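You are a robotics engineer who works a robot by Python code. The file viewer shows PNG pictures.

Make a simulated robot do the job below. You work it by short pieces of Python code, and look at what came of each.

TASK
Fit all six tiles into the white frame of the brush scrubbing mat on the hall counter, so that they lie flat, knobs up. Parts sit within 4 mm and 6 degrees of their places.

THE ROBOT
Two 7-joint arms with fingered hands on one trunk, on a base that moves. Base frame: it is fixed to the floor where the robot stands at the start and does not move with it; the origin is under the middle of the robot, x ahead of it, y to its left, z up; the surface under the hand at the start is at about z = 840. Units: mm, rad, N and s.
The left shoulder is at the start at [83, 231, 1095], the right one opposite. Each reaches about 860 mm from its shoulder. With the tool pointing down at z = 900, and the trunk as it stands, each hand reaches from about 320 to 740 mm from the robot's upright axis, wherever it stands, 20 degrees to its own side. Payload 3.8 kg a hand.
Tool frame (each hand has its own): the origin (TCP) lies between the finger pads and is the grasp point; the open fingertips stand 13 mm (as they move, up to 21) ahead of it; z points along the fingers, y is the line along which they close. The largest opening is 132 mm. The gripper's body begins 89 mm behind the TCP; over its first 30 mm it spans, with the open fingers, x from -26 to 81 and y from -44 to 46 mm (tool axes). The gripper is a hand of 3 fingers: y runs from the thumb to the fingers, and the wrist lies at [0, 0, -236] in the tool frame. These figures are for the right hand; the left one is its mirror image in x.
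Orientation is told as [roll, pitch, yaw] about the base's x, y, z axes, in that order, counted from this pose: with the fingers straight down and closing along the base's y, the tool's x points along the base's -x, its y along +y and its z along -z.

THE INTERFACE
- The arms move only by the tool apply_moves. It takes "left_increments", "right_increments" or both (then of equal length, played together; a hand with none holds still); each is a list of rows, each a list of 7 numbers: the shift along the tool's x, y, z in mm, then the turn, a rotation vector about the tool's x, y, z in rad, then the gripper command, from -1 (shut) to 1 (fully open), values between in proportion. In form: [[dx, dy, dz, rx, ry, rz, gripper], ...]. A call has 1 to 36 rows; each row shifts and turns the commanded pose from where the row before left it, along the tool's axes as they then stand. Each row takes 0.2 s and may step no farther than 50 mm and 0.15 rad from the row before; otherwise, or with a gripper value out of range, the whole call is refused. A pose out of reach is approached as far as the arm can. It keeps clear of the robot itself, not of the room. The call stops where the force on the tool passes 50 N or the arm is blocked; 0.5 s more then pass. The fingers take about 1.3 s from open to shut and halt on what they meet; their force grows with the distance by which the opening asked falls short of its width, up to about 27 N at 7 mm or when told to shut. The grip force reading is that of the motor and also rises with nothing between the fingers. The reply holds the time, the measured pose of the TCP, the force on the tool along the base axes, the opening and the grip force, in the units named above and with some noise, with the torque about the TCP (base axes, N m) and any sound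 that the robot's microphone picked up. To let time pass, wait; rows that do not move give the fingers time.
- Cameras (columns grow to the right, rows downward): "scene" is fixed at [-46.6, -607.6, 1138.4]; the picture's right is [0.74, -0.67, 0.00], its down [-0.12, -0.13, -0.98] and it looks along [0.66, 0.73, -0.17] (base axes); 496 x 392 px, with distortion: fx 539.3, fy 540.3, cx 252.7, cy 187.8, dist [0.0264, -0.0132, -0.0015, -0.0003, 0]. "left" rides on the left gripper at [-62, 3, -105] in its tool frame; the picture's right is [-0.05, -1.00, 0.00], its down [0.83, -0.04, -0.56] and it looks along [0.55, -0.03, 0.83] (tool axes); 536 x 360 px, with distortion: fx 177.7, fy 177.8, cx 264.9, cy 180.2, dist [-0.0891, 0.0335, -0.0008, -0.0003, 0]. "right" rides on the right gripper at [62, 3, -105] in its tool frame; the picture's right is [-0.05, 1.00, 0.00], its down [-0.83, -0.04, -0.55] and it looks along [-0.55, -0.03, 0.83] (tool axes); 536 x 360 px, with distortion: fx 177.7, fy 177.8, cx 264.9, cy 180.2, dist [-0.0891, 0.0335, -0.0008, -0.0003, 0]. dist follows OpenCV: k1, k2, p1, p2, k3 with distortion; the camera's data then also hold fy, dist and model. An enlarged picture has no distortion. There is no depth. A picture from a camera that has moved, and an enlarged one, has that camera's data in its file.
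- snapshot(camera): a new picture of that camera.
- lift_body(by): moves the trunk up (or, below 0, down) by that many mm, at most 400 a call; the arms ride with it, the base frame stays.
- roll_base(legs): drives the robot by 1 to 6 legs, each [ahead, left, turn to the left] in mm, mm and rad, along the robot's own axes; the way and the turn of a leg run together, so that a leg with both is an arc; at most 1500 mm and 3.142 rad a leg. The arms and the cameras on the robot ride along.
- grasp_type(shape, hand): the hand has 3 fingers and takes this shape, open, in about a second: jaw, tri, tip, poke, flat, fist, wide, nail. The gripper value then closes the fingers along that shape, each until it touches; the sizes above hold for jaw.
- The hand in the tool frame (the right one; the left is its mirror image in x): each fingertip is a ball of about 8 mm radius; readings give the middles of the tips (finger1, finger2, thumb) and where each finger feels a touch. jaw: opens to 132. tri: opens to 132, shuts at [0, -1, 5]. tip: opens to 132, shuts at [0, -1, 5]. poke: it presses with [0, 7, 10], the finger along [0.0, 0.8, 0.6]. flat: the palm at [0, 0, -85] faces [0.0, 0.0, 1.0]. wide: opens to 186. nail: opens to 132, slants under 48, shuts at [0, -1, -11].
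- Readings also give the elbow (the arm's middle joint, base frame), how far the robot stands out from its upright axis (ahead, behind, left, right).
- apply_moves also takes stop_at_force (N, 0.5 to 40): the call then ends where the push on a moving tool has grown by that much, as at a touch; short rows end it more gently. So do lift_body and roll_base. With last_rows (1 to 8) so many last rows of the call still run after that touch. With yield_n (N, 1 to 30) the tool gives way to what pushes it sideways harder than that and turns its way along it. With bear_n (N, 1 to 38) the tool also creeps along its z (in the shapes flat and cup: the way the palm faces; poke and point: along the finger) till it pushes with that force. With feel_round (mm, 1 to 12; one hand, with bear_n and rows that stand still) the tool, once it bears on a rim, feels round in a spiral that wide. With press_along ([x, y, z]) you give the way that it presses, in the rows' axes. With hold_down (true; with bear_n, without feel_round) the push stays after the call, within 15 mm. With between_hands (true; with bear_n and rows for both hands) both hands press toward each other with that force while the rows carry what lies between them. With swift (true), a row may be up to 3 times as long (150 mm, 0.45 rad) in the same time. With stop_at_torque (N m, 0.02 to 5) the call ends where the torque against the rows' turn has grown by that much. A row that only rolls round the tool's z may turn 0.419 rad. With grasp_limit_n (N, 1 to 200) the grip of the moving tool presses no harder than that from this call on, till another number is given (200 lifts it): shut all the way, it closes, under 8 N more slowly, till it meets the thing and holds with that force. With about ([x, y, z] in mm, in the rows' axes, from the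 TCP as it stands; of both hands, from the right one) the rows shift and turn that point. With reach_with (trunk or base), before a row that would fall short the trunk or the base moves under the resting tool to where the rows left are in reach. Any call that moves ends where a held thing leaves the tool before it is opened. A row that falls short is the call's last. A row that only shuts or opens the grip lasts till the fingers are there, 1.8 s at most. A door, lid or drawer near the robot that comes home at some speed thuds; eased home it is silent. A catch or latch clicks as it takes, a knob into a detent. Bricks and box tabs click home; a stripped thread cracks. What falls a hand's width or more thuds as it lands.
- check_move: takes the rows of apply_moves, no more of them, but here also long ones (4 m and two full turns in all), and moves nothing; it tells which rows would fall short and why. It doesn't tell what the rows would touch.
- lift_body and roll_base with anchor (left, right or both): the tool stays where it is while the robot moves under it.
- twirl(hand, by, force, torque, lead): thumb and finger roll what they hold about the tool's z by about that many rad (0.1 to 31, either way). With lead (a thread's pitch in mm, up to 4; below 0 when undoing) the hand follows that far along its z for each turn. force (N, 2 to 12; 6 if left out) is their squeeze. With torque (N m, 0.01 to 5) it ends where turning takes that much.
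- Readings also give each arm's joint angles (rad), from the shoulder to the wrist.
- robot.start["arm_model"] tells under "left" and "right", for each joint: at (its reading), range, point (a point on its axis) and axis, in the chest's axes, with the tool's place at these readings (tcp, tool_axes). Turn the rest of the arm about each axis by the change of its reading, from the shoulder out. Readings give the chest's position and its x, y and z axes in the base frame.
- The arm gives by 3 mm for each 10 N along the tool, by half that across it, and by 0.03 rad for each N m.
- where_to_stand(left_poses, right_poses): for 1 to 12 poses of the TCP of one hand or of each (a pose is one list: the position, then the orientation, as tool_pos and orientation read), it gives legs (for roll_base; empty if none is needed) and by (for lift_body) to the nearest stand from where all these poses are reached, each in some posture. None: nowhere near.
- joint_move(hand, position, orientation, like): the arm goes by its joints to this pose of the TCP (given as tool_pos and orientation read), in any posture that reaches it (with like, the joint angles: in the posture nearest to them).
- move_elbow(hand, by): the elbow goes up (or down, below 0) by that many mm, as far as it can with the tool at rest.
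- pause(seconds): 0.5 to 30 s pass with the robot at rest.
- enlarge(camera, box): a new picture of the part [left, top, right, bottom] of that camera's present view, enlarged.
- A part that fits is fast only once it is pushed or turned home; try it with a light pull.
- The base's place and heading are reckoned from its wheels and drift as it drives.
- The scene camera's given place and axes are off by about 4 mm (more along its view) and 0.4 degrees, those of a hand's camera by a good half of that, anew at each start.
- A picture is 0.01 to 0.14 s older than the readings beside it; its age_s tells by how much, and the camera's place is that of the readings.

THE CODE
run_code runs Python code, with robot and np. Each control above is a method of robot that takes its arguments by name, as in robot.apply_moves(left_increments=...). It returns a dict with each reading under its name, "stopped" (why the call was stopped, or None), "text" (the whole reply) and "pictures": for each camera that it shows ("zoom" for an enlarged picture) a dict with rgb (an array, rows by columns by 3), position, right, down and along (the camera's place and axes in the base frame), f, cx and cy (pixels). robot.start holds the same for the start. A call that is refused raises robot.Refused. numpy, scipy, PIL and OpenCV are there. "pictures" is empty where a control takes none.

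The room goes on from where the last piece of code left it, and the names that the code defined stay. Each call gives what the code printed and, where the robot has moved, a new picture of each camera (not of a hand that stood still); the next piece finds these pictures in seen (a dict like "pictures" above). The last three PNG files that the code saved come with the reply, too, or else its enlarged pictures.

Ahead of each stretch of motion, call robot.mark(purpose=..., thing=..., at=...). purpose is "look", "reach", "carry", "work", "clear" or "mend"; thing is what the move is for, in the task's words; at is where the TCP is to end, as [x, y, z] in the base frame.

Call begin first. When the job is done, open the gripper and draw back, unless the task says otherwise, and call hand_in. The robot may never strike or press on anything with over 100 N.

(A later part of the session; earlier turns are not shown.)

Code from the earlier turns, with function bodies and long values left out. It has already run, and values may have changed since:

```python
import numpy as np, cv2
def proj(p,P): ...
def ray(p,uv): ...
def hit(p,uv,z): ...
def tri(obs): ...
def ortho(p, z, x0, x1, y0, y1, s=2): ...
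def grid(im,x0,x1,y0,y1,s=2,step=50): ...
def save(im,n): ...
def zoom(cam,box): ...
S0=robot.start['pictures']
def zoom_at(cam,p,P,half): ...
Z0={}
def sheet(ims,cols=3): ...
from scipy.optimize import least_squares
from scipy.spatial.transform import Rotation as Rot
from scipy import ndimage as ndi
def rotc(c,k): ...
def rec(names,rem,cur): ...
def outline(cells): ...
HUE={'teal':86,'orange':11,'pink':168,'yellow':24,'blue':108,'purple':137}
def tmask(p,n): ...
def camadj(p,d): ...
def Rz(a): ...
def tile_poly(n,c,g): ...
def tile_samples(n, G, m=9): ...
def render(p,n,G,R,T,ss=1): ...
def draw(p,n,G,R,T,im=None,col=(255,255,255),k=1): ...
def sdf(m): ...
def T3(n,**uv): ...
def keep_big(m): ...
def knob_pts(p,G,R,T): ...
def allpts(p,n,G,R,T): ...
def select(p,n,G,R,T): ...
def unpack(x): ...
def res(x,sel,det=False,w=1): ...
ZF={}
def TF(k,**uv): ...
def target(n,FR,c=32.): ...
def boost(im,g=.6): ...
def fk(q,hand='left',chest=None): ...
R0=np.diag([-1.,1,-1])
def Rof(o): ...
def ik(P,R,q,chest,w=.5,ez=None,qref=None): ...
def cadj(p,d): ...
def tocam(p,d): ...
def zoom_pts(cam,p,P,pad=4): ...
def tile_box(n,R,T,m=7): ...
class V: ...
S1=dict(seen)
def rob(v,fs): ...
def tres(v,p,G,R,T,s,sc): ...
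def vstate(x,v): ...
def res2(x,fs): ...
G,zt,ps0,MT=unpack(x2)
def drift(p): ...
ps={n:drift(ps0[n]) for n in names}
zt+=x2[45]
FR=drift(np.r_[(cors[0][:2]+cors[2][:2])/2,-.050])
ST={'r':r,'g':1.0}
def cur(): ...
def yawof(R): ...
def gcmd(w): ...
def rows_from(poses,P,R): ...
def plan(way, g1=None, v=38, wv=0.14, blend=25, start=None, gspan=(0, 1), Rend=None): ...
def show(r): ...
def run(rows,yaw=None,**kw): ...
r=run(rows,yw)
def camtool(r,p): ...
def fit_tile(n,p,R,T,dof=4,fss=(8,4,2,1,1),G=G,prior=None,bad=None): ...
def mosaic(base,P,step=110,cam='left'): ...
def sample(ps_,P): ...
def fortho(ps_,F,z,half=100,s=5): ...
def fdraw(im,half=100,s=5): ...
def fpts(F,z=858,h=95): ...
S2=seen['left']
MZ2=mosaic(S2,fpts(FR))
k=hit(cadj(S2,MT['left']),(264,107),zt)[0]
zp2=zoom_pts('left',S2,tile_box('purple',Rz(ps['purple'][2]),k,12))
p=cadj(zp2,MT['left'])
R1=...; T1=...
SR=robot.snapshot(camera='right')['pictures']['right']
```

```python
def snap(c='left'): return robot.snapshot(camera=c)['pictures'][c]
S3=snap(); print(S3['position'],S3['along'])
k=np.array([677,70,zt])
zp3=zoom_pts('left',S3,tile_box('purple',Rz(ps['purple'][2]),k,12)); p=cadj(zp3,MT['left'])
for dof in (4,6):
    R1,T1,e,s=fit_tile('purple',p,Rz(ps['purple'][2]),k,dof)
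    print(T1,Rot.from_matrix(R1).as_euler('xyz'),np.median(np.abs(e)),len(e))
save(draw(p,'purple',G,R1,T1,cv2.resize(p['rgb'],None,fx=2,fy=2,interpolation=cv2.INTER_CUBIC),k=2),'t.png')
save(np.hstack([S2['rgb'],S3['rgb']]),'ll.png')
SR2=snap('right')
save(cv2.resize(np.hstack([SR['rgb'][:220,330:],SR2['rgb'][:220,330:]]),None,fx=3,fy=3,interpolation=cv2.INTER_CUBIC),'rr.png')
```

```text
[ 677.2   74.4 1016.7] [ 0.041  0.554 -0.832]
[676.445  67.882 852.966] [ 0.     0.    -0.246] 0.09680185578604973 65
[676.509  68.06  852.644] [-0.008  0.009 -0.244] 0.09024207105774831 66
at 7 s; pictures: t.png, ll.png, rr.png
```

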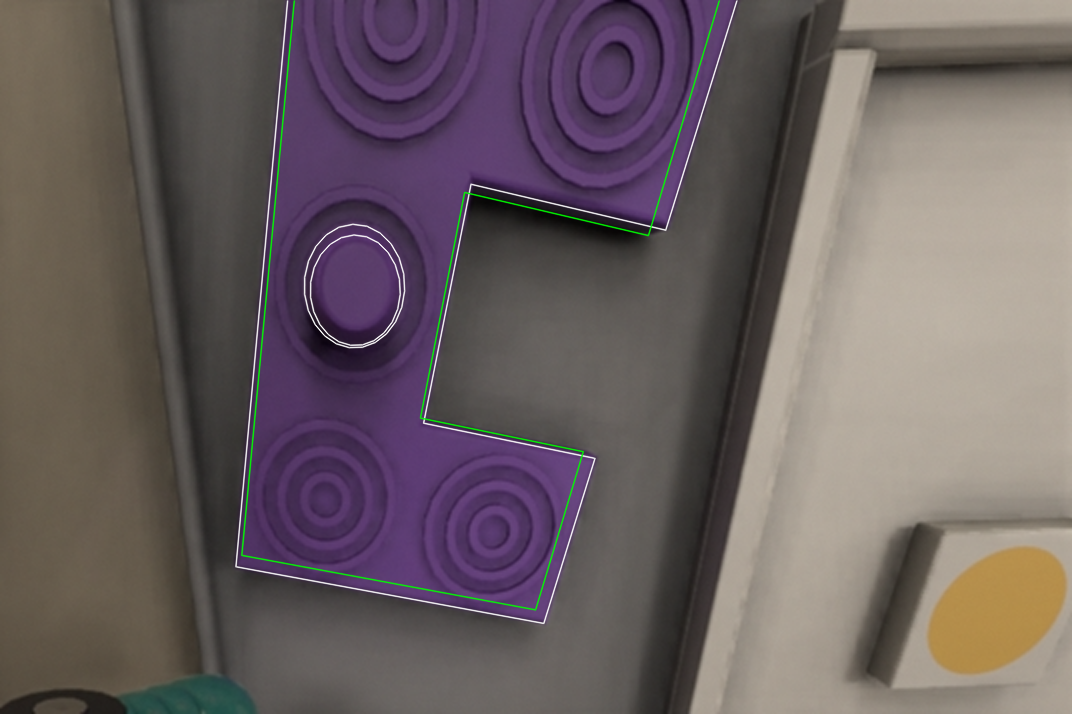

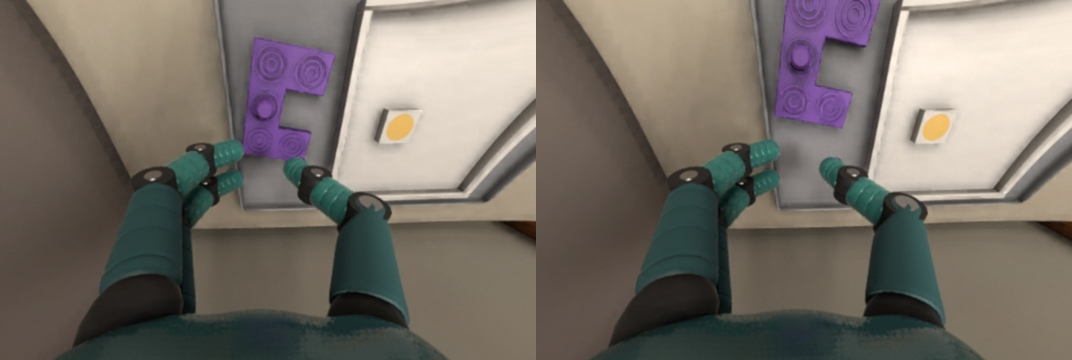

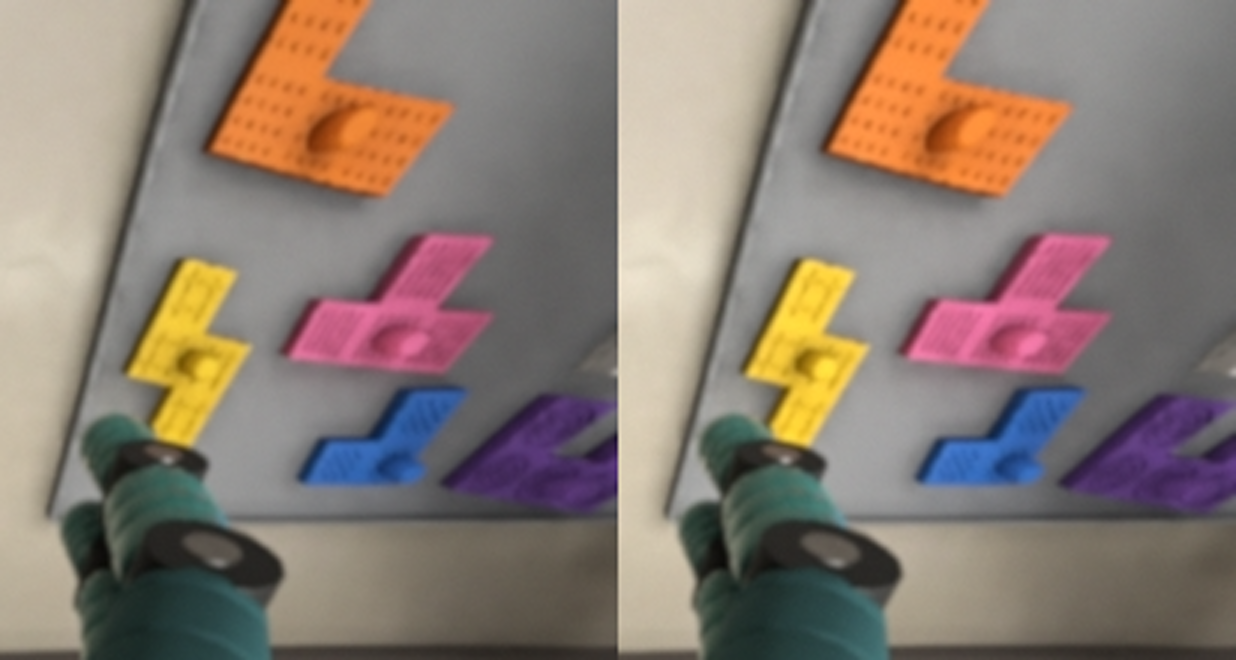

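```python
FG=dict(o=87.7,dr=12.4,dz=-.4)
def frame_model(FG,n=40):
    P=[];N=[];ty=[]
    for k in range(4):
        Rk=Rz(k*np.pi/2)
        for t in np.linspace(-78,78,n): P.append(Rk@[FG['o'],t,0]);N.append(Rk@[1,0,0]);ty.append(k)
    for a in np.linspace(0,2*np.pi,32,endpoint=False):
        P.append([32+FG['dr']*np.cos(a),FG['dr']*np.sin(a),FG['dz']]);N.append([np.cos(a),np.sin(a),0]);ty.append(4)
    return np.array(P),np.array(N),np.array(ty)
def frame_edges(pics,R,T,rng=3.5):
    P,N,ty=frame_model(FG); d=np.arange(-rng-1.5,rng+1.5,.1); Tn=np.c_[-N[:,1],N[:,0],N[:,2]]
    acc=0;okk=True
    for w in(-.7,0,.7):
        X=(P[:,None]+N[:,None]*d[None,:,None]+(Tn*w*(ty<4)[:,None])[:,None]).reshape(-1,3)@R.T+T
        c,ok=sample(pics,X); acc=acc+c.reshape(len(P),-1,3)/3; okk=okk&ok.reshape(len(P),-1)
    c=acc; I=c.mean(2); sat=(c.max(2)-c.min(2))/(c.max(2)+5)
    f=np.where((ty==4)[:,None],(c[...,0]-c[...,2]),I)
    g=-ndi.gaussian_filter1d(f,2.5,axis=1,order=1); g[:,:15]=0; g[:,-15:]=0
    out=[]
    for i in range(len(P)):
        j=int(np.argmax(g[i]))
        if j<=15 or j>=len(d)-16 or not okk[i,j-12:j+12].all(): continue
        if ty[i]<4:
            if g[i,j]<1.8 or sat[i,j-14:j-4].max()>.27 or sat[i,j+5:j+12].max()>.33 or I[i,j-12:j-5].mean()<105 or I[i,j+6:j+12].mean()<35: continue
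        else:
            if g[i,j]<3 or sat[i,j+7:j+13].max()>.27 or I[i,j+7:j+13].mean()<100 or not(c[i,j-10,0]>c[i,j-10,1]>c[i,j-10,2]): continue
        dj=.5*(g[i,j-1]-g[i,j+1])/(g[i,j-1]-2*g[i,j]+g[i,j+1]-1e-9)
        X=R@(P[i]+N[i]*(d[j]+.1*dj))+T; p=pics[0]
        out.append((i,np.c_[p['right'],p['down'],p['along']].T@(X-p['position'])))
    return np.array([o[0] for o in out],int),np.array([o[1] for o in out])
def frame_res(p,R,T,idx,D,FG=FG):
    P,N,ty=frame_model(FG); Dl=D@np.c_[p['right'],p['down'],p['along']].T@R; c=R.T@(p['position']-T)
    t=(P[idx,2]-c[2])/Dl[:,2]; X=c+Dl*t[:,None]
    return ((X-P[idx])*N[idx]).sum(1)
def fit_frame(pics,R,T,dof=4,prior=None,rngs=(4.5,2,1.2)):
    for rng in rngs:
        idx,D=frame_edges(pics,R,T,rng)
        def st(xx):
            d=np.zeros(6); d[:len(xx)]=xx
            return Rot.from_rotvec([d[4],d[5],d[3]]).as_matrix()@R,T+d[:3]
        xx=np.zeros(dof)
        for fs in (5,1.5):
            def f(xx):
                e=rob(frame_res(pics[0],*st(xx),idx,D)/.25,fs)
                return e if prior is None else np.r_[e,xx/np.array(prior)[:dof]]
            xx=least_squares(f,xx,x_scale=np.r_[1,1,1,.01,.01,.01][:dof]).x
        R,T=st(xx)
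    e=frame_res(pics[0],R,T,idx,D); ty=frame_model(FG)[2][idx]
    return R,T,idx,D,[(k,int((ty==k).sum()),round(float(np.median(e[ty==k])),2),round(float(np.median(np.abs(e[ty==k]))),2)) for k in range(5) if (ty==k).any()]
MZ3=mosaic(S3,fpts(FR,h=100))
for mt in (MT['left'],np.zeros(6)):
  for dof in (4,6):
    Rf,Tf,idx,D,info=fit_frame([cadj(a,mt) for a in MZ3],Rz(FR[2]),np.r_[523.7,129,858],dof)
    print(Tf,Rot.from_matrix(Rf).as_euler('xyz'),info)
for dof in (4,6):
    Rf,Tf,idx,D,info=fit_frame([cadj(a,MT['left']) for a in [ZF[k,'left'] for k in('nl','nr','fr','blk')]+[Z0['frame','left']]],Rz(-.05),np.r_[524.6,127.2,859],dof)
    print('start view',Tf,Rot.from_matrix(Rf).as_euler('xyz'),info)
for mt in (MT['left'],np.zeros(6)):
    R1,T1,e,s=fit_tile('purple',cadj(zp3,mt),Rz(-.246),np.r_[676.4,68,853],4); print(T1,cur()[1].T@(T1-cur()[0]))
ztip=zoom('left',[185,120,345,225]); im=cv2.resize(ztip['rgb'],None,fx=2,fy=2,interpolation=cv2.INTER_CUBIC)
ctp,ctA=np.array([-62,3,-105.]),camtool(r,S3)[1]
def toolcam(p,mt):
    q=dict(p); q['position']=ctp.copy(); q['right'],q['down'],q['along']=ctA.T; return cadj(q,mt)
for mt,col in ((MT['left'],(255,0,0)),(np.zeros(6),(255,255,0))):
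    q=toolcam(ztip,mt)
    for tp in r['left_fingertips']:
        uv,z=proj(q,np.array(tp)); cv2.circle(im,tuple(int(a) for a in (uv[0]+.5)*2),int(2*8*q['f']/z[0]),col,1,cv2.LINE_AA)
save(im,'tips.png')
```

```text
[522.792 129.107 858.107] [ 0.    0.   -0.04] [(0, 34, 0.11, 0.13), (1, 25, -0.07, 0.07), (2, 26, -0.0, 0.09), (4, 32, 0.08, 0.23)]
[523.193 128.968 858.699] [-0.004 -0.003 -0.039] [(0, 34, 0.08, 0.09), (1, 25, -0.05, 0.1), (2, 26, -0.02, 0.06), (4, 32, 0.02, 0.1)]
[523.587 132.349 858.493] [ 0.     0.    -0.047] [(0, 34, 0.06, 0.07), (1, 25, 0.04, 0.06), (2, 26, -0.08, 0.08), (4, 32, 0.14, 0.35)]
[524.349 131.604 859.669] [ 0.    -0.008 -0.046] [(0, 34, 0.08, 0.09), (1, 25, -0.05, 0.1), (2, 26, -0.02, 0.06), (4, 32, 0.02, 0.1)]
start view [523.436 127.568 857.794] [ 0.     0.    -0.047] [(0, 8, -0.04, 0.04), (1, 5, 0.21, 0.21), (2, 40, 0.04, 0.12), (3, 40, -0.07, 0.09), (4, 29, -0.01, 0.1)]
start view [523.491 127.493 858.235] [ 0.008  0.002 -0.047] [(0, 8, -0.0, 0.04), (1, 4, 0.22, 0.22), (2, 40, 0.03, 0.12), (3, 40, -0.03, 0.08), (4, 29, 0.07, 0.07)]
[676.445  67.882 852.966] [-69.288   3.924  58.231]
[677.238  69.6   854.353] [-67.482   4.492  56.842]
at 7 s; pictures: tips.png
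```

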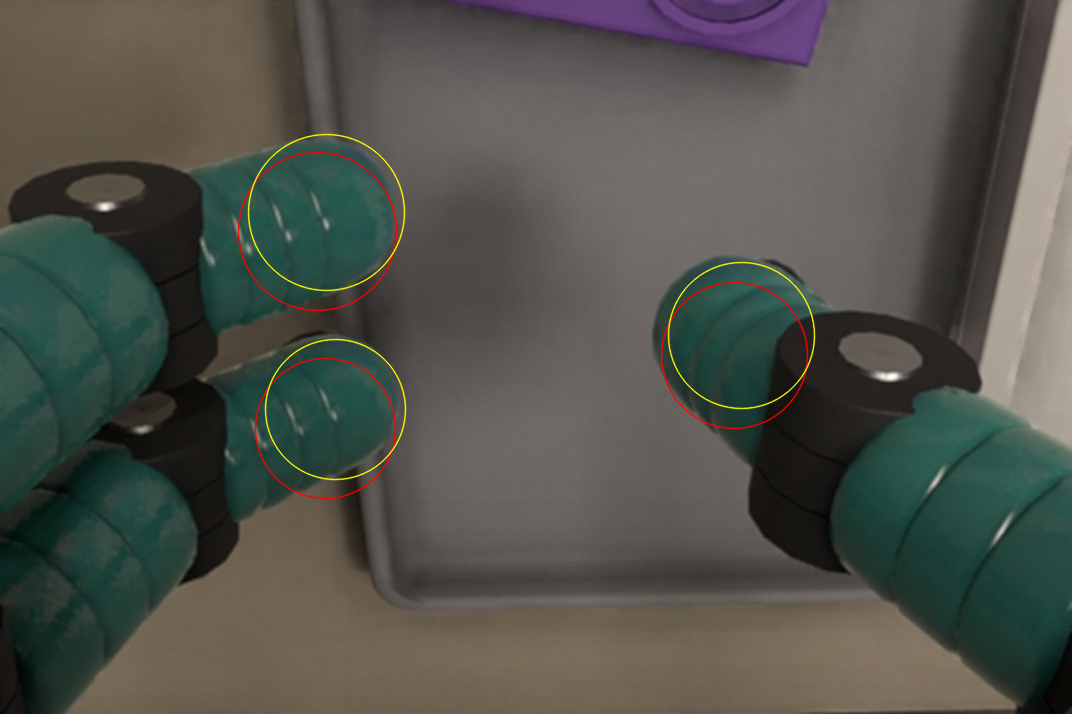

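```python
U,_,Vt=np.linalg.svd(camtool(r,S3)[1]+camtool(robot.start,S0['left'])[1]+camtool(r,S2)[1]); ctA=U@Vt
MT['left']=np.r_[.25,.5,0,ctA.T@np.array([.007,-.0015,0])]
def toolpose(p):
    R=np.c_[p['right'],p['down'],p['along']]@ctA.T; R=Rot.from_matrix(R).as_matrix(); return p['position']-R@ctp,R
def cur(): return toolpose(snap())
def ml(p): return cadj(p,MT['left'])
R1,T1,e,s=fit_tile('purple',ml(zp3),Rz(-.246),np.r_[677,69,854],4)
Rf,Tf,idx,D,info=fit_frame([ml(a) for a in MZ3],Rz(-.045),np.r_[523.5,131.5,858.5],4)
P,R=cur(); print(P,yawof(R),T1,Rot.from_matrix(R1).as_euler('xyz'),R.T@(T1-P)); print(Tf,Rot.from_matrix(Rf).as_euler('xyz'),info)
FR=np.r_[Tf[:2],Rot.from_matrix(Rf).as_euler('xyz')[2]]; zf=Tf[2]
ps['purple']=np.r_[T1[:2],Rot.from_matrix(R1).as_euler('xyz')[2]]; zt=T1[2]
KN=np.array([0,2.,15.2])   # knob foot in the tool frame when gripped
yw=-1.7; g=T1-Rof([0,0,yw])@KN; print(g)
robot.mark(purpose='reach',thing='purple tile',at=[float(a) for a in g])
rows,yw=plan([[g[0],g[1],g[2]+24,yw],[*g,yw]],v=16,blend=18); print(len(rows))
r=run(rows,yw)
```

```text
[682.023 136.245 911.677] -1.6977522768701099 [675.831  69.861 854.895] [ 0.     0.    -0.252] [-66.611   2.289  56.807]
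[522.884 132.027 860.816] [ 0.     0.    -0.046] [(0, 34, 0.08, 0.1), (1, 25, -0.03, 0.08), (2, 26, -0.02, 0.04), (4, 32, 0.03, 0.13)]
[673.848  70.119 870.095]
8
t 9.2 stop None pos [672.9, 69.6, 869.4] ori [0.001, 0.0, -1.696] F [0.3, -0.5, -0.8] T [0.03, -0.02, -0.04] w 27.7 gf 0.1
  tips [[-12.0, 21.8, 4.5], [12.5, 22.0, 4.9], [0.0, -22.6, 4.4]] q [2.265, 0.204, 2.1, 1.07, -1.84, -1.45, -0.873] elbow [438.3, -110.6, 1131.9] chest [77.2, -281.5, 1072.7]
   ["left joints allow a turn about the tool's z of: [2.269, -3.84]"]
at 9 s; pictures: scene, left
```

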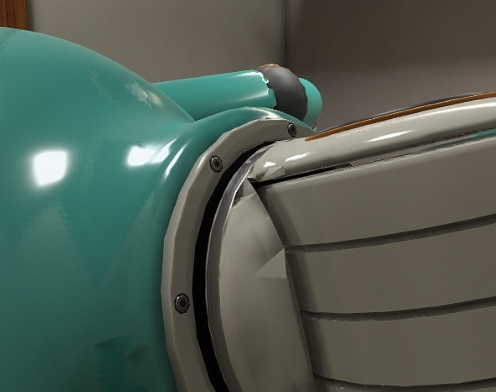

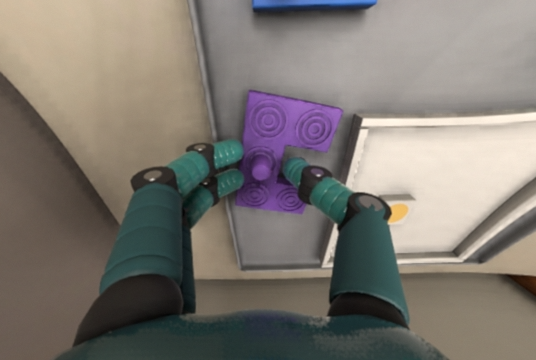

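```python
def finger_bad(p,k=6):
    im=cv2.GaussianBlur(p['rgb'],(0,0),1.2); h=cv2.cvtColor(im,cv2.COLOR_RGB2HSV).astype(float)
    m=(np.abs(h[...,0]-88)<14)&(h[...,1]>70)
    dk=ndi.binary_opening((h[...,2]<62)&(h[...,1]<90),iterations=5)
    return ndi.binary_dilation(ndi.binary_opening(m,iterations=2)|dk,iterations=k)
def look_tile(n,R,T,dof=4,name='t.png',m=8,prior=None,fss=(6,3,1.5,1,1),S=None,badf=finger_bad):
    S=snap() if S is None else S
    z=zoom_pts('left',S,tile_box(n,R,T,m)); p=ml(z)
    bad=badf(p) if (n!='teal' or badf is not finger_bad) else None
    R1,T1,e,s=fit_tile(n,p,R,T,dof,bad=bad,prior=prior,fss=fss)
    P,Rt=toolpose(S)
    im=draw(p,n,G,R1,T1,cv2.resize(p['rgb'],None,fx=2,fy=2,interpolation=cv2.INTER_CUBIC),k=2)
    uv,_=proj(p,allpts(p,n,G,R1,T1)[0][s]@R1.T+T1)
    for a in uv: cv2.circle(im,(int(a[0]*2+1),int(a[1]*2+1)),2,(255,0,0),-1)
    if name: save(im,name)
    print(n,'at',T1,'rpy',Rot.from_matrix(R1).as_euler('xyz'),'in tool',Rt.T@(T1-P),'res %.2f n %d'%(np.median(np.abs(e)),len(e)))
    return R1,T1,P,Rt
R1,T1,P,Rt=look_tile('purple',Rz(ps['purple'][2]),np.r_[ps['purple'][:2],zt],6)
R1,T1,P,Rt=look_tile('purple',Rz(ps['purple'][2]),np.r_[ps['purple'][:2],zt],4); print(P)
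```

```text
purple at [675.083  70.778 854.468] rpy [ 0.     0.002 -0.249] in tool [ 2.14   1.784 15.819] res 0.15 n 50
purple at [675.071  70.755 854.549] rpy [ 0.    0.   -0.25] in tool [ 2.115  1.775 15.738] res 0.15 n 50
[673.069  68.88  870.29 ]
at 9 s; pictures: t.png
```

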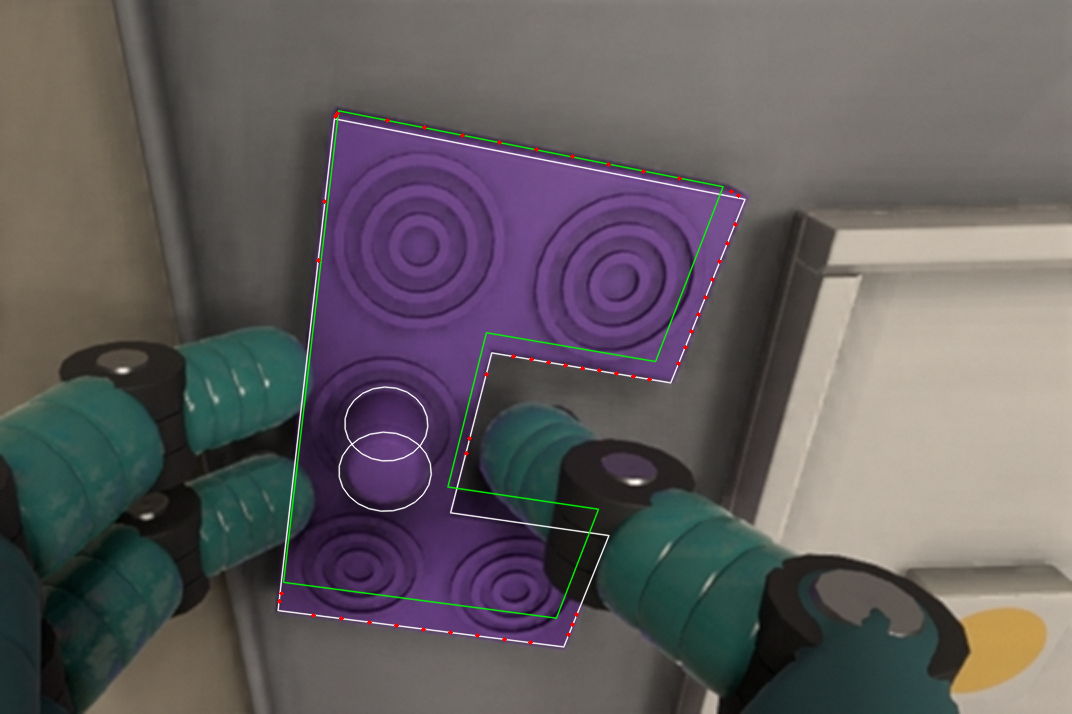

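```python
r=run([[1.8,0,.6,0,0,0,gcmd(22)],[0,0,0,0,0,0,-1]],grasp_limit_n=15)
print(r['text'])
R1,T1,P,Rt=look_tile('purple',R1,T1,6)
```

```text
t 10.6 stop None pos [674.5, 72.0, 869.8] ori [0.001, 0.0, -1.696] F [0.9, 0.2, -0.7] T [0.01, 0.01, -0.01] w 16.9 gf 15.0
  tips [[-12.2, 15.9, 6.3], [11.1, 19.0, 4.4], [0.0, -13.5, 3.2]] q [2.262, 0.209, 2.098, 1.065, -1.838, -1.45, -0.874] elbow [433.2, -107.8, 1133.2] chest [77.2, -281.5, 1072.7]
   ['left_touch: [[-7.1, 14.9, 13.9], [15.4, 17.0, 13.0], [-3.6, -12.9, 11.0]]', "left joints allow a turn about the tool's z of: [2.269, -3.84]"]
t: 10.6
left_tool_pos: [674.5, 72.0, 869.8]
left_orientation: [0.001, 0.0, -1.696]
left_wrist_force: [0.9, 0.2, -0.7]
left_wrist_torque: [0.01, 0.01, -0.01]
left_width: 16.9
left_finger_force: 15.0
left_shape: jaw
left_fingertips: [[-12.2, 15.9, 6.3], [11.1, 19.0, 4.4], [0.0, -13.5, 3.2]]
left_touch: [[-7.1, 14.9, 13.9], [15.4, 17.0, 13.0], [-3.6, -12.9, 11.0]]
left_joint angles: [2.262, 0.209, 2.098, 1.065, -1.838, -1.45, -0.874]
left_elbow: [433.2, -107.8, 1133.2]
right_tool_pos: [559.0, -411.8, 1047.4]
right_orientation: [-0.001, -0.002, 0.002]
right_wrist_force: [0.7, -0.1, -0.2]
right_wrist_torque: [0.02, -0.04, 0.01]
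right_width: 132.0
right_finger_force: 0.0
right_shape: jaw
right_fingertips: [[11.7, 74.2, 4.9], [-12.4, 73.9, 5.2], [-0.1, -74.6, 4.2]]
right_joint angles: [2.084, 0.946, -0.932, 1.52, -1.396, 2.012, 2.683]
right_elbow: [414.8, -635.8, 1150.9]
left joints allow a turn about the tool's z of: [2.269, -3.84]
trunk travel left (down, up): [-375.0, 107.0]
robot x, y, heading: [33.9, -281.1, -0.0]
stands out: [700.0, 280.0, 404.0, 433.0]
chest position: [77.2, -281.5, 1072.7]
chest axes: [[0.8922, 0.0012, -0.4516], [-0.0014, 1.0, 0.0], [0.4516, 0.0006, 0.8922]]
purple at [673.345  71.311 855.844] rpy [-0.     0.044 -0.222] in tool [-0.148 -0.085 14.182] res 0.15 n 46
at 11 s; pictures: scene, left, t.png
```

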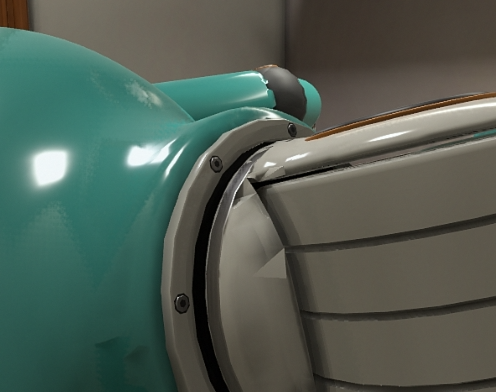

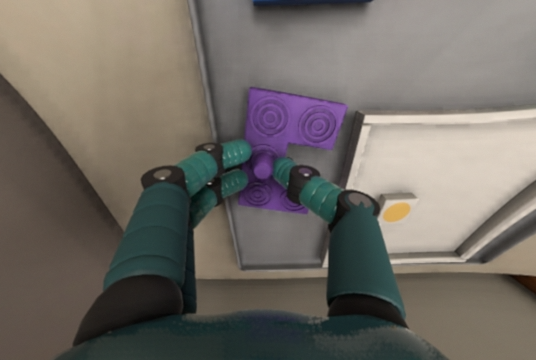

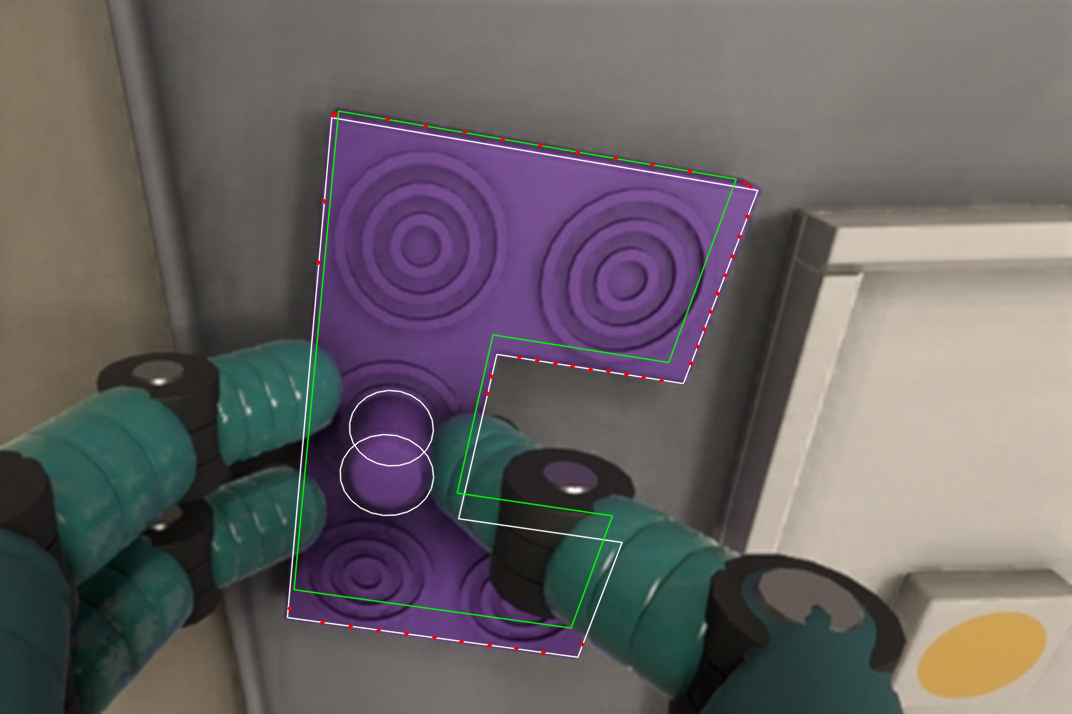

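```python
robot.mark(purpose='mend',thing='purple tile',at=[672,71,872.5])
r=run([[0,0,0,0,0,0,gcmd(26)],[0,-1.0,-2.5,0,0,0,gcmd(26)]])
R1,T1,P,Rt=look_tile('purple',R1,T1,6); print(P)
```

```text
t 11.9 stop None pos [673.0, 72.7, 872.0] ori [0.001, 0.001, -1.698] F [-0.4, -0.2, -0.3] T [0.01, -0.02, 0.0] w 27.3 gf 0.0
  tips [[-11.4, 21.0, 4.9], [11.8, 21.2, 4.7], [-0.5, -22.6, 3.8]] q [2.265, 0.209, 2.096, 1.068, -1.84, -1.454, -0.876] elbow [436.4, -106.2, 1135.1] chest [77.1, -281.5, 1072.7]
   ["left joints allow a turn about the tool's z of: [2.269, -3.84]"]
purple at [673.603  71.492 855.56 ] rpy [-0.002  0.007 -0.224] in tool [-0.429  0.322 16.931] res 0.12 n 51
[673.343  71.988 872.49 ]
at 12 s; pictures: scene, left, t.png
```

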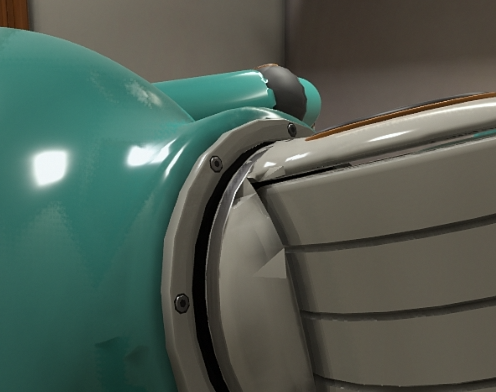

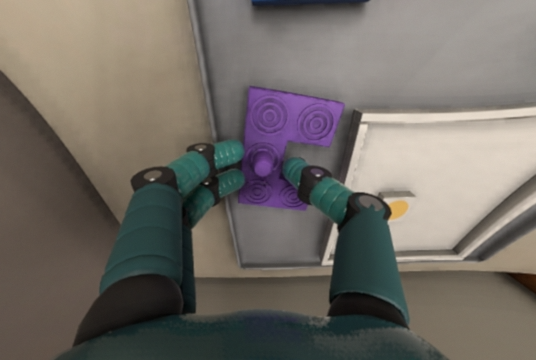

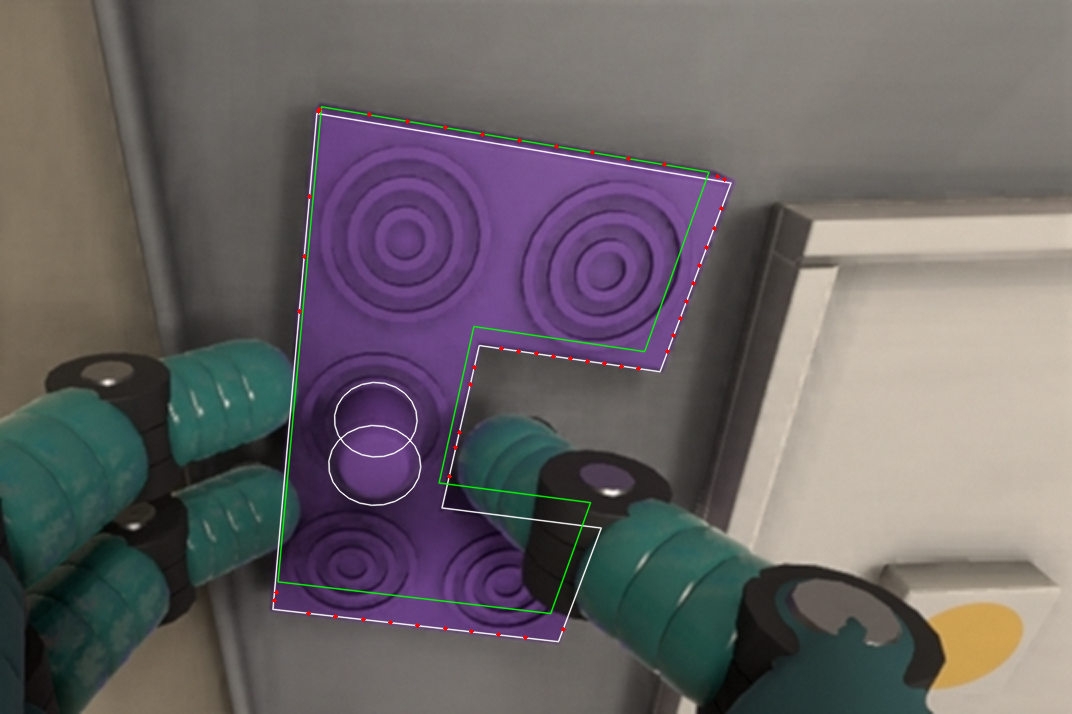

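```python
robot.mark(purpose='reach',thing='purple tile',at=[673,72,872.5])
r=run([[0,0,0,0,0,0,-1]],grasp_limit_n=15)
R1,T1,P,Rt=look_tile('purple',R1,T1,6); print(P)
```

```text
t 13.4 stop None pos [673.7, 72.1, 870.9] ori [-0.001, 0.0, -1.696] F [0.3, 0.7, 0.2] T [-0.04, -0.02, -0.02] w 6.2 gf 10.6
  tips [[-12.0, 12.0, 4.9], [12.6, 4.9, 4.4], [-0.2, -12.4, 2.8]] q [2.265, 0.208, 2.096, 1.072, -1.838, -1.452, -0.878] elbow [435.1, -106.8, 1132.6] chest [77.2, -281.4, 1072.7]
   ['left_mean force: [-0.1, 0.2, 0.27]', 'left_touch: [[-7.2, 7.4, 5.3], [6.3, 4.2, 4.3], [-1.4, -4.8, 4.1]]', "left joints allow a turn about the tool's z of: [2.269, -3.84]"]
purple at [675.135  69.858 855.722] rpy [-0.     0.026 -0.252] in tool [-0.876  2.047 16.573] res 0.13 n 47
[673.243  71.04  872.294]
at 13 s; pictures: scene, left, t.png
```

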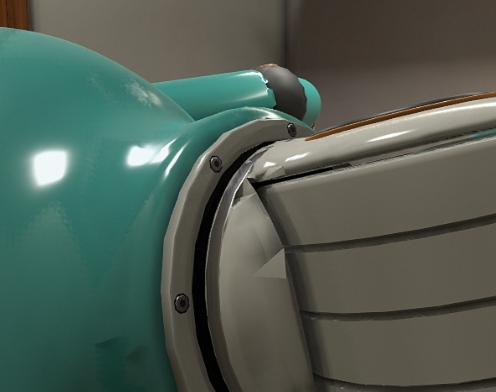

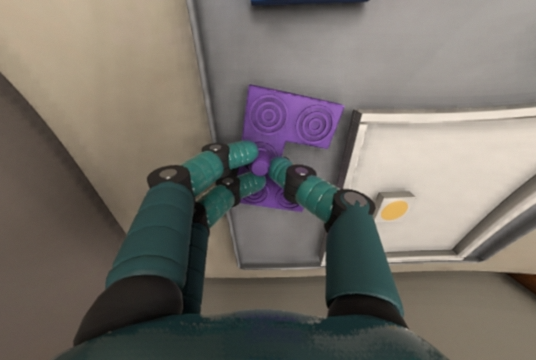

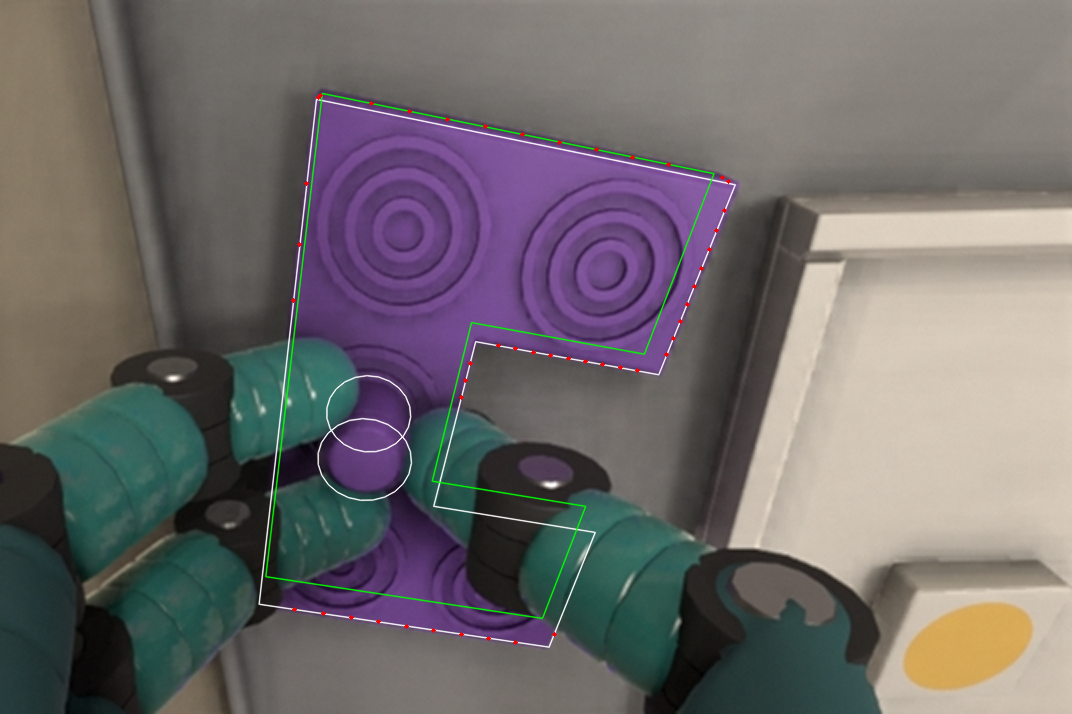

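```python
def inhand(R1,T1,P,Rt): return Rt.T@R1,Rt.T@(T1-P)
def yaw_(R): return np.arctan2(R[1,0],R[0,0])
def hover_for(n,R1,T1,P,Rt,turn,ztcp,k=None):
    t=target(n,FR); d=t[2]-yaw_(R1); d+=np.pi*np.round((turn-d)/np.pi) if n=='yellow' else 2*np.pi*np.round((turn-d)/2/np.pi)
    y0=yawof(Rt); y0+=2*np.pi*np.round((ST['yaw']-y0)/2/np.pi); y1=y0+d
    g=np.r_[t[:2],0]-Rof([0,0,y1])@(Rt.T@(T1-P)); return np.r_[g[:2],ztcp,y1],y0
h,y0=hover_for('purple',R1,T1,P,Rt,3.3,892); print(h)
way=[[P[0],P[1],P[2]+34,y0],[h[0],h[1],908,h[3]],h]
rows,yw=plan(way,v=22,blend=18); print(len(rows)); print(np.array(rows)[:4])
c=robot.check_move(left_increments=rows); print(c['text'])
if c['text'].startswith('every row'):
    robot.mark(purpose='carry',thing='purple tile',at=[float(h[0]),float(h[1]),876])
    HR,HT=inhand(R1,T1,P,Rt)
    r=run(rows,yw)
    P,Rt=cur()
    R1,T1,P,Rt=look_tile('purple',Rt@HR,P+Rt@HT,6)
```

```text
[524.993 131.314 892.      1.649]
28
[[ -0.024  -0.009  -7.203  -0.      0.     -0.     -1.   ]
 [  0.06   -0.424 -14.38   -0.      0.     -0.009  -1.   ]
 [  1.66   -6.192  -9.938  -0.      0.     -0.134  -1.   ]
 [  2.562  -6.056  -2.257  -0.      0.     -0.138  -1.   ]]
every row is in reach
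left fingertips at the last pose, as now bent (base frame): [[512.0, 143.0, 887.0], [521.0, 120.0, 888.0], [537.0, 133.0, 889.0]]
t 19.4 stop None pos [525.3, 132.6, 892.3] ori [-0.004, -0.004, 1.651] F [0.0, -0.8, 0.4] T [-0.03, 0.0, 0.02] w 4.4 gf 15.0
  tips [[-12.0, 12.0, 4.9], [11.9, 3.1, 4.1], [-0.6, -10.4, 2.9]] q [2.274, 0.068, 1.88, 1.759, -1.705, -1.543, 1.883] elbow [425.5, -152.9, 1131.3] chest [77.4, -281.4, 1072.6]
   ['left_touch: [[-7.1, 8.5, 4.3], [5.7, 3.8, 2.7], [-0.1, -3.0, 2.9]]', "left joints allow a turn about the tool's z of: [5.236, -1.047]"]
purple at [520.823 133.272 872.196] rpy [0.03  0.06  3.035] in tool [-0.211  3.368 19.329] res 0.14 n 48
at 19 s; pictures: scene, left, t.png
```

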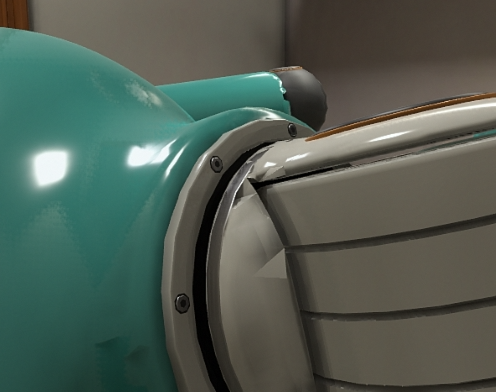

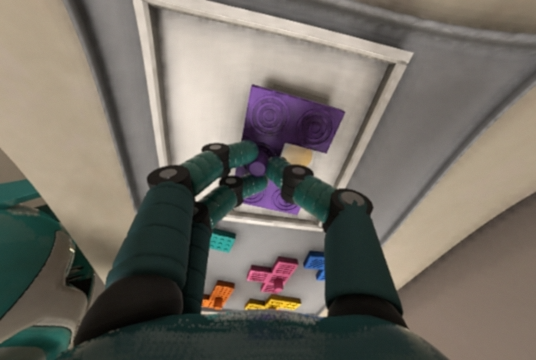

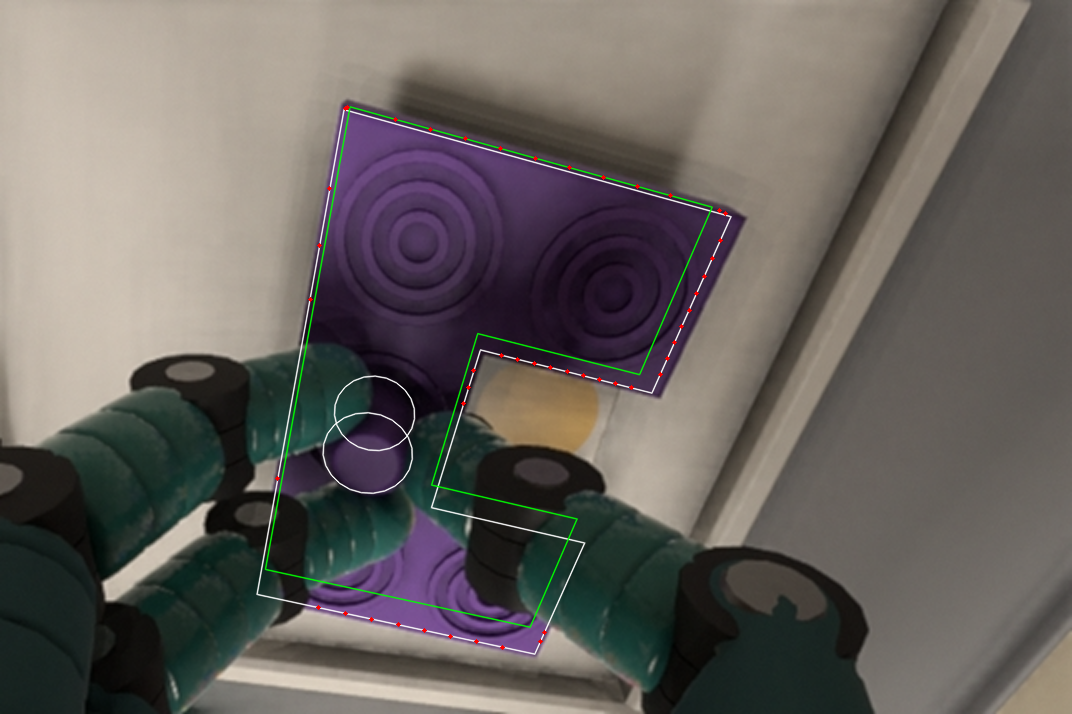

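```python
def tile_edge_model(n,G,step=3.):
    Vv=tile_poly(n,G['c'],G['g']); Vb=tile_poly(n,G['c'],G['g']+G.get('ch',0)); P=[];D=[];ty=[]
    for W_,z,k in ((Vv,-.15,0),(Vv,-G['h']+G.get('ch',0),2)):
        for a,b in zip(W_,np.roll(W_,-1,0)):
            L=np.linalg.norm(b-a); m=int(L/step)
            for t in np.linspace(2.5/L,1-2.5/L,m): P.append([*(a+(b-a)*t),z]);D.append([*((b-a)/L),0]);ty.append(k)
    for a in Vv:
        for f in(.3,.5): P.append([*a,-G['h']*f]);D.append([0,0,1]);ty.append(1)
    return np.array(P),np.array(D),np.array(ty)
def hue_like(c,n):
    h=cv2.cvtColor((np.clip(c,0,255)/255).astype(np.float32).reshape(1,-1,3),cv2.COLOR_RGB2HSV)[0]
    dh=np.abs((h[:,0]/2-HUE[n]+90)%180-90)
    return (dh<{'orange':8,'yellow':7}.get(n,16))&(h[:,1]>{'pink':.25,'purple':.22,'yellow':.5,'orange':.5}.get(n,.35)),h
def tile_edges(n,p,R,T,rng_mm,bad=None,G=G):
    P,D,ty=tile_edge_model(n,G); m,km=render(p,n,G,R,T); s=sdf((m|km)>0); H,W=m.shape
    X=P@R.T+T; uv,z=proj(p,X); tg=proj(p,X+D@R.T*.5)[0]-uv; tg/=np.linalg.norm(tg,axis=1)[:,None]+1e-9; nn=np.c_[-tg[:,1],tg[:,0]]
    at=lambda A,q:ndi.map_coordinates(A,[q[...,1],q[...,0]],order=1,mode='nearest')
    nn*=np.sign(at(s,uv+3*nn)-at(s,uv-3*nn)+1e-9)[:,None]
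    ok=(at(s,uv)>-1.2)&(at(s,uv+5*nn)>2.5)&(uv[:,0]>8)&(uv[:,0]<W-9)&(uv[:,1]>8)&(uv[:,1]<H-9)
    im=cv2.GaussianBlur(p['rgb'].astype(np.float32),(0,0),.6); out=[]
    for i in np.where(ok)[0]:
        rp=max(2.5,rng_mm*p['f']/z[i]); d=np.arange(-rp-5,rp+5,.25)
        q=uv[i]+d[:,None]*nn[i]
        c=np.mean([np.stack([at(im[...,k],q+w*tg[i]) for k in range(3)],1) for w in(-1.5,0,1.5)],0)
        tl,h=hue_like(c,n)
        l=np.log(c+6); lc=l-l.mean(1,keepdims=True)
        gs=np.linalg.norm(ndi.gaussian_filter1d(lc,3,axis=0,order=1),axis=1)*3+np.abs(ndi.gaussian_filter1d(l.mean(1),3,order=1))
        cand=[j for j in range(16,len(d)-17) if gs[j]>=gs[j-1] and gs[j]>gs[j+1] and tl[j-14:j-8].all() and not tl[j+10:j+16].any()]
        if not cand: continue
        j=max(cand,key=lambda j:gs[j]*np.exp(-.5*(d[j]/rp)**2))
        ci,co=c[j-12:j-8].mean(0),c[j+9:j+13].mean(0)
        if np.linalg.norm(ci-co)<14: continue
        if n!='teal' and hue_like(co[None],'teal')[0][0] and bad is None: continue
        if bad is not None and at(bad.astype(float),q[j][None])[0]>.3: continue
        f=(c[j-10:j+11]-ci)@(co-ci)/((co-ci)@(co-ci)); k=np.where((f[:-1]<.5)&(f[1:]>=.5))[0]
        if len(k)==0: continue
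        k=k[np.argmin(np.abs(k-10))]; dd=d[j-10+k]+.25*(.5-f[k])/(f[k+1]-f[k])
        out.append((i,uv[i]+dd*nn[i],nn[i],z[i]/p['f']))
    return [np.array(a) for a in zip(*out)]
def edge_res(n,p,R,T,E,G=G):
    P,D,ty=tile_edge_model(n,G); i,q,nn,sc=E
    return ((proj(p,P[i]@R.T+T)[0]-q)*nn).sum(1)*sc
def fit_tile2(n,p,R,T,dof=6,prior=None,bad=None,rngs=(5,3,1.5,1),G=G):
    R_,T_=R,T; xx=np.zeros(dof); Pm,Dm,ty=tile_edge_model(n,G)
    def st(xx):
        d=np.zeros(6); d[:len(xx)]=xx
        return Rot.from_rotvec([d[4],d[5],d[3]]).as_matrix()@R_,T_+d[:3]
    for rng in rngs:
        E=tile_edges(n,p,*st(xx),rng,bad,G); i,q,nn,sc=E; wt=np.where(ty[i]==2,.6,1)
        def f(xx):
            R,T=st(xx); e=rob(((proj(p,Pm[i]@R.T+T)[0]-q)*nn).sum(1)*sc*wt/.25,max(1,rng))
            return e if prior is None else np.r_[e,xx/np.array(prior)[:dof]]
        o=least_squares(f,xx,x_scale=np.r_[1,1,1,.02,.02,.02][:dof]); xx=o.x
    R,T=st(xx); sd=np.sqrt(np.diag(np.linalg.pinv(o.jac.T@o.jac)))
    return R,T,E,edge_res(n,p,R,T,E,G),sd
def look_tile(n,R,T,dof=6,name='t.png',m=8,prior=None,rngs=(5,3,1.5,1),S=None,badf=None,quiet=False):
    S=snap() if S is None else S
    z=zoom_pts('left',S,tile_box(n,R,T,m)); p=ml(z)
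    bad=badf(z) if badf is not None else None
    R1,T1,E,e,sd=fit_tile2(n,p,R,T,dof,prior,bad,rngs)
    P,Rt=toolpose(S); ST['last']=(n,p,R1,T1,E,e)
    im=draw(p,n,G,R1,T1,cv2.resize(boost(p['rgb'],.8),None,fx=2,fy=2,interpolation=cv2.INTER_CUBIC),k=2)
    for a in E[1]: cv2.circle(im,(int(a[0]*2+1),int(a[1]*2+1)),2,(255,0,0),-1)
    if name: save(im,name)
    if not quiet: print(n,'at',T1,'rpy',Rot.from_matrix(R1).as_euler('xyz'),'in tool',Rt.T@(T1-P),'res %.2f n %d'%(np.median(np.abs(e)),len(e)),'sd',sd)
    return R1,T1,P,Rt
def look_frame(S=None,dof=4,name='f.png',quiet=False):
    S=snap() if S is None else S
    M=[ml(a) for a in mosaic(S,fpts(FR,h=100),step=130)]
    Rf,Tf,idx,D,info=fit_frame(M,Rz(FR[2]),np.r_[FR[:2],zf],dof)
    F=np.r_[Tf[:2],yaw_(Rf)]; ST['M']=M
    if not quiet: print('frame',Tf,Rot.from_matrix(Rf).as_euler('xyz'),info)
    if name: save(fdraw(fortho(M,F,Tf[2],s=4),s=4),name)
    return Rf,Tf
S4=snap()
R1,T1,P,Rt=look_tile('purple',R1,T1+[0,0,2],S=S4)
Rf,Tf=look_frame(S4,6,None); Rf,Tf=look_frame(S4,4); print(P,Rot.from_matrix(Rt@R0.T).as_euler('xyz'))
```

```text
purple at [520.582 134.159 876.496] rpy [-0.01   0.052  3.033] in tool [-1.133  3.516 15.033] res 0.07 n 81 sd [0.059 0.108 0.229 0.002 0.003 0.006]
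frame [522.261 132.822 859.404] [-0.    -0.001 -0.049] [(0, 26, -0.03, 0.03), (1, 30, 0.0, 0.04), (2, 28, 0.0, 0.01), (3, 27, 0.01, 0.05), (4, 7, 0.34, 0.34)]
frame [522.317 132.799 859.429] [ 0.     0.    -0.049] [(0, 26, -0.04, 0.04), (1, 30, 0.01, 0.05), (2, 28, -0.01, 0.01), (3, 27, 0.01, 0.08), (4, 7, 0.3, 0.3)]
[524.097 133.225 891.543] [-0.006 -0.004  1.648]
at 19 s; pictures: t.png, f.png
```

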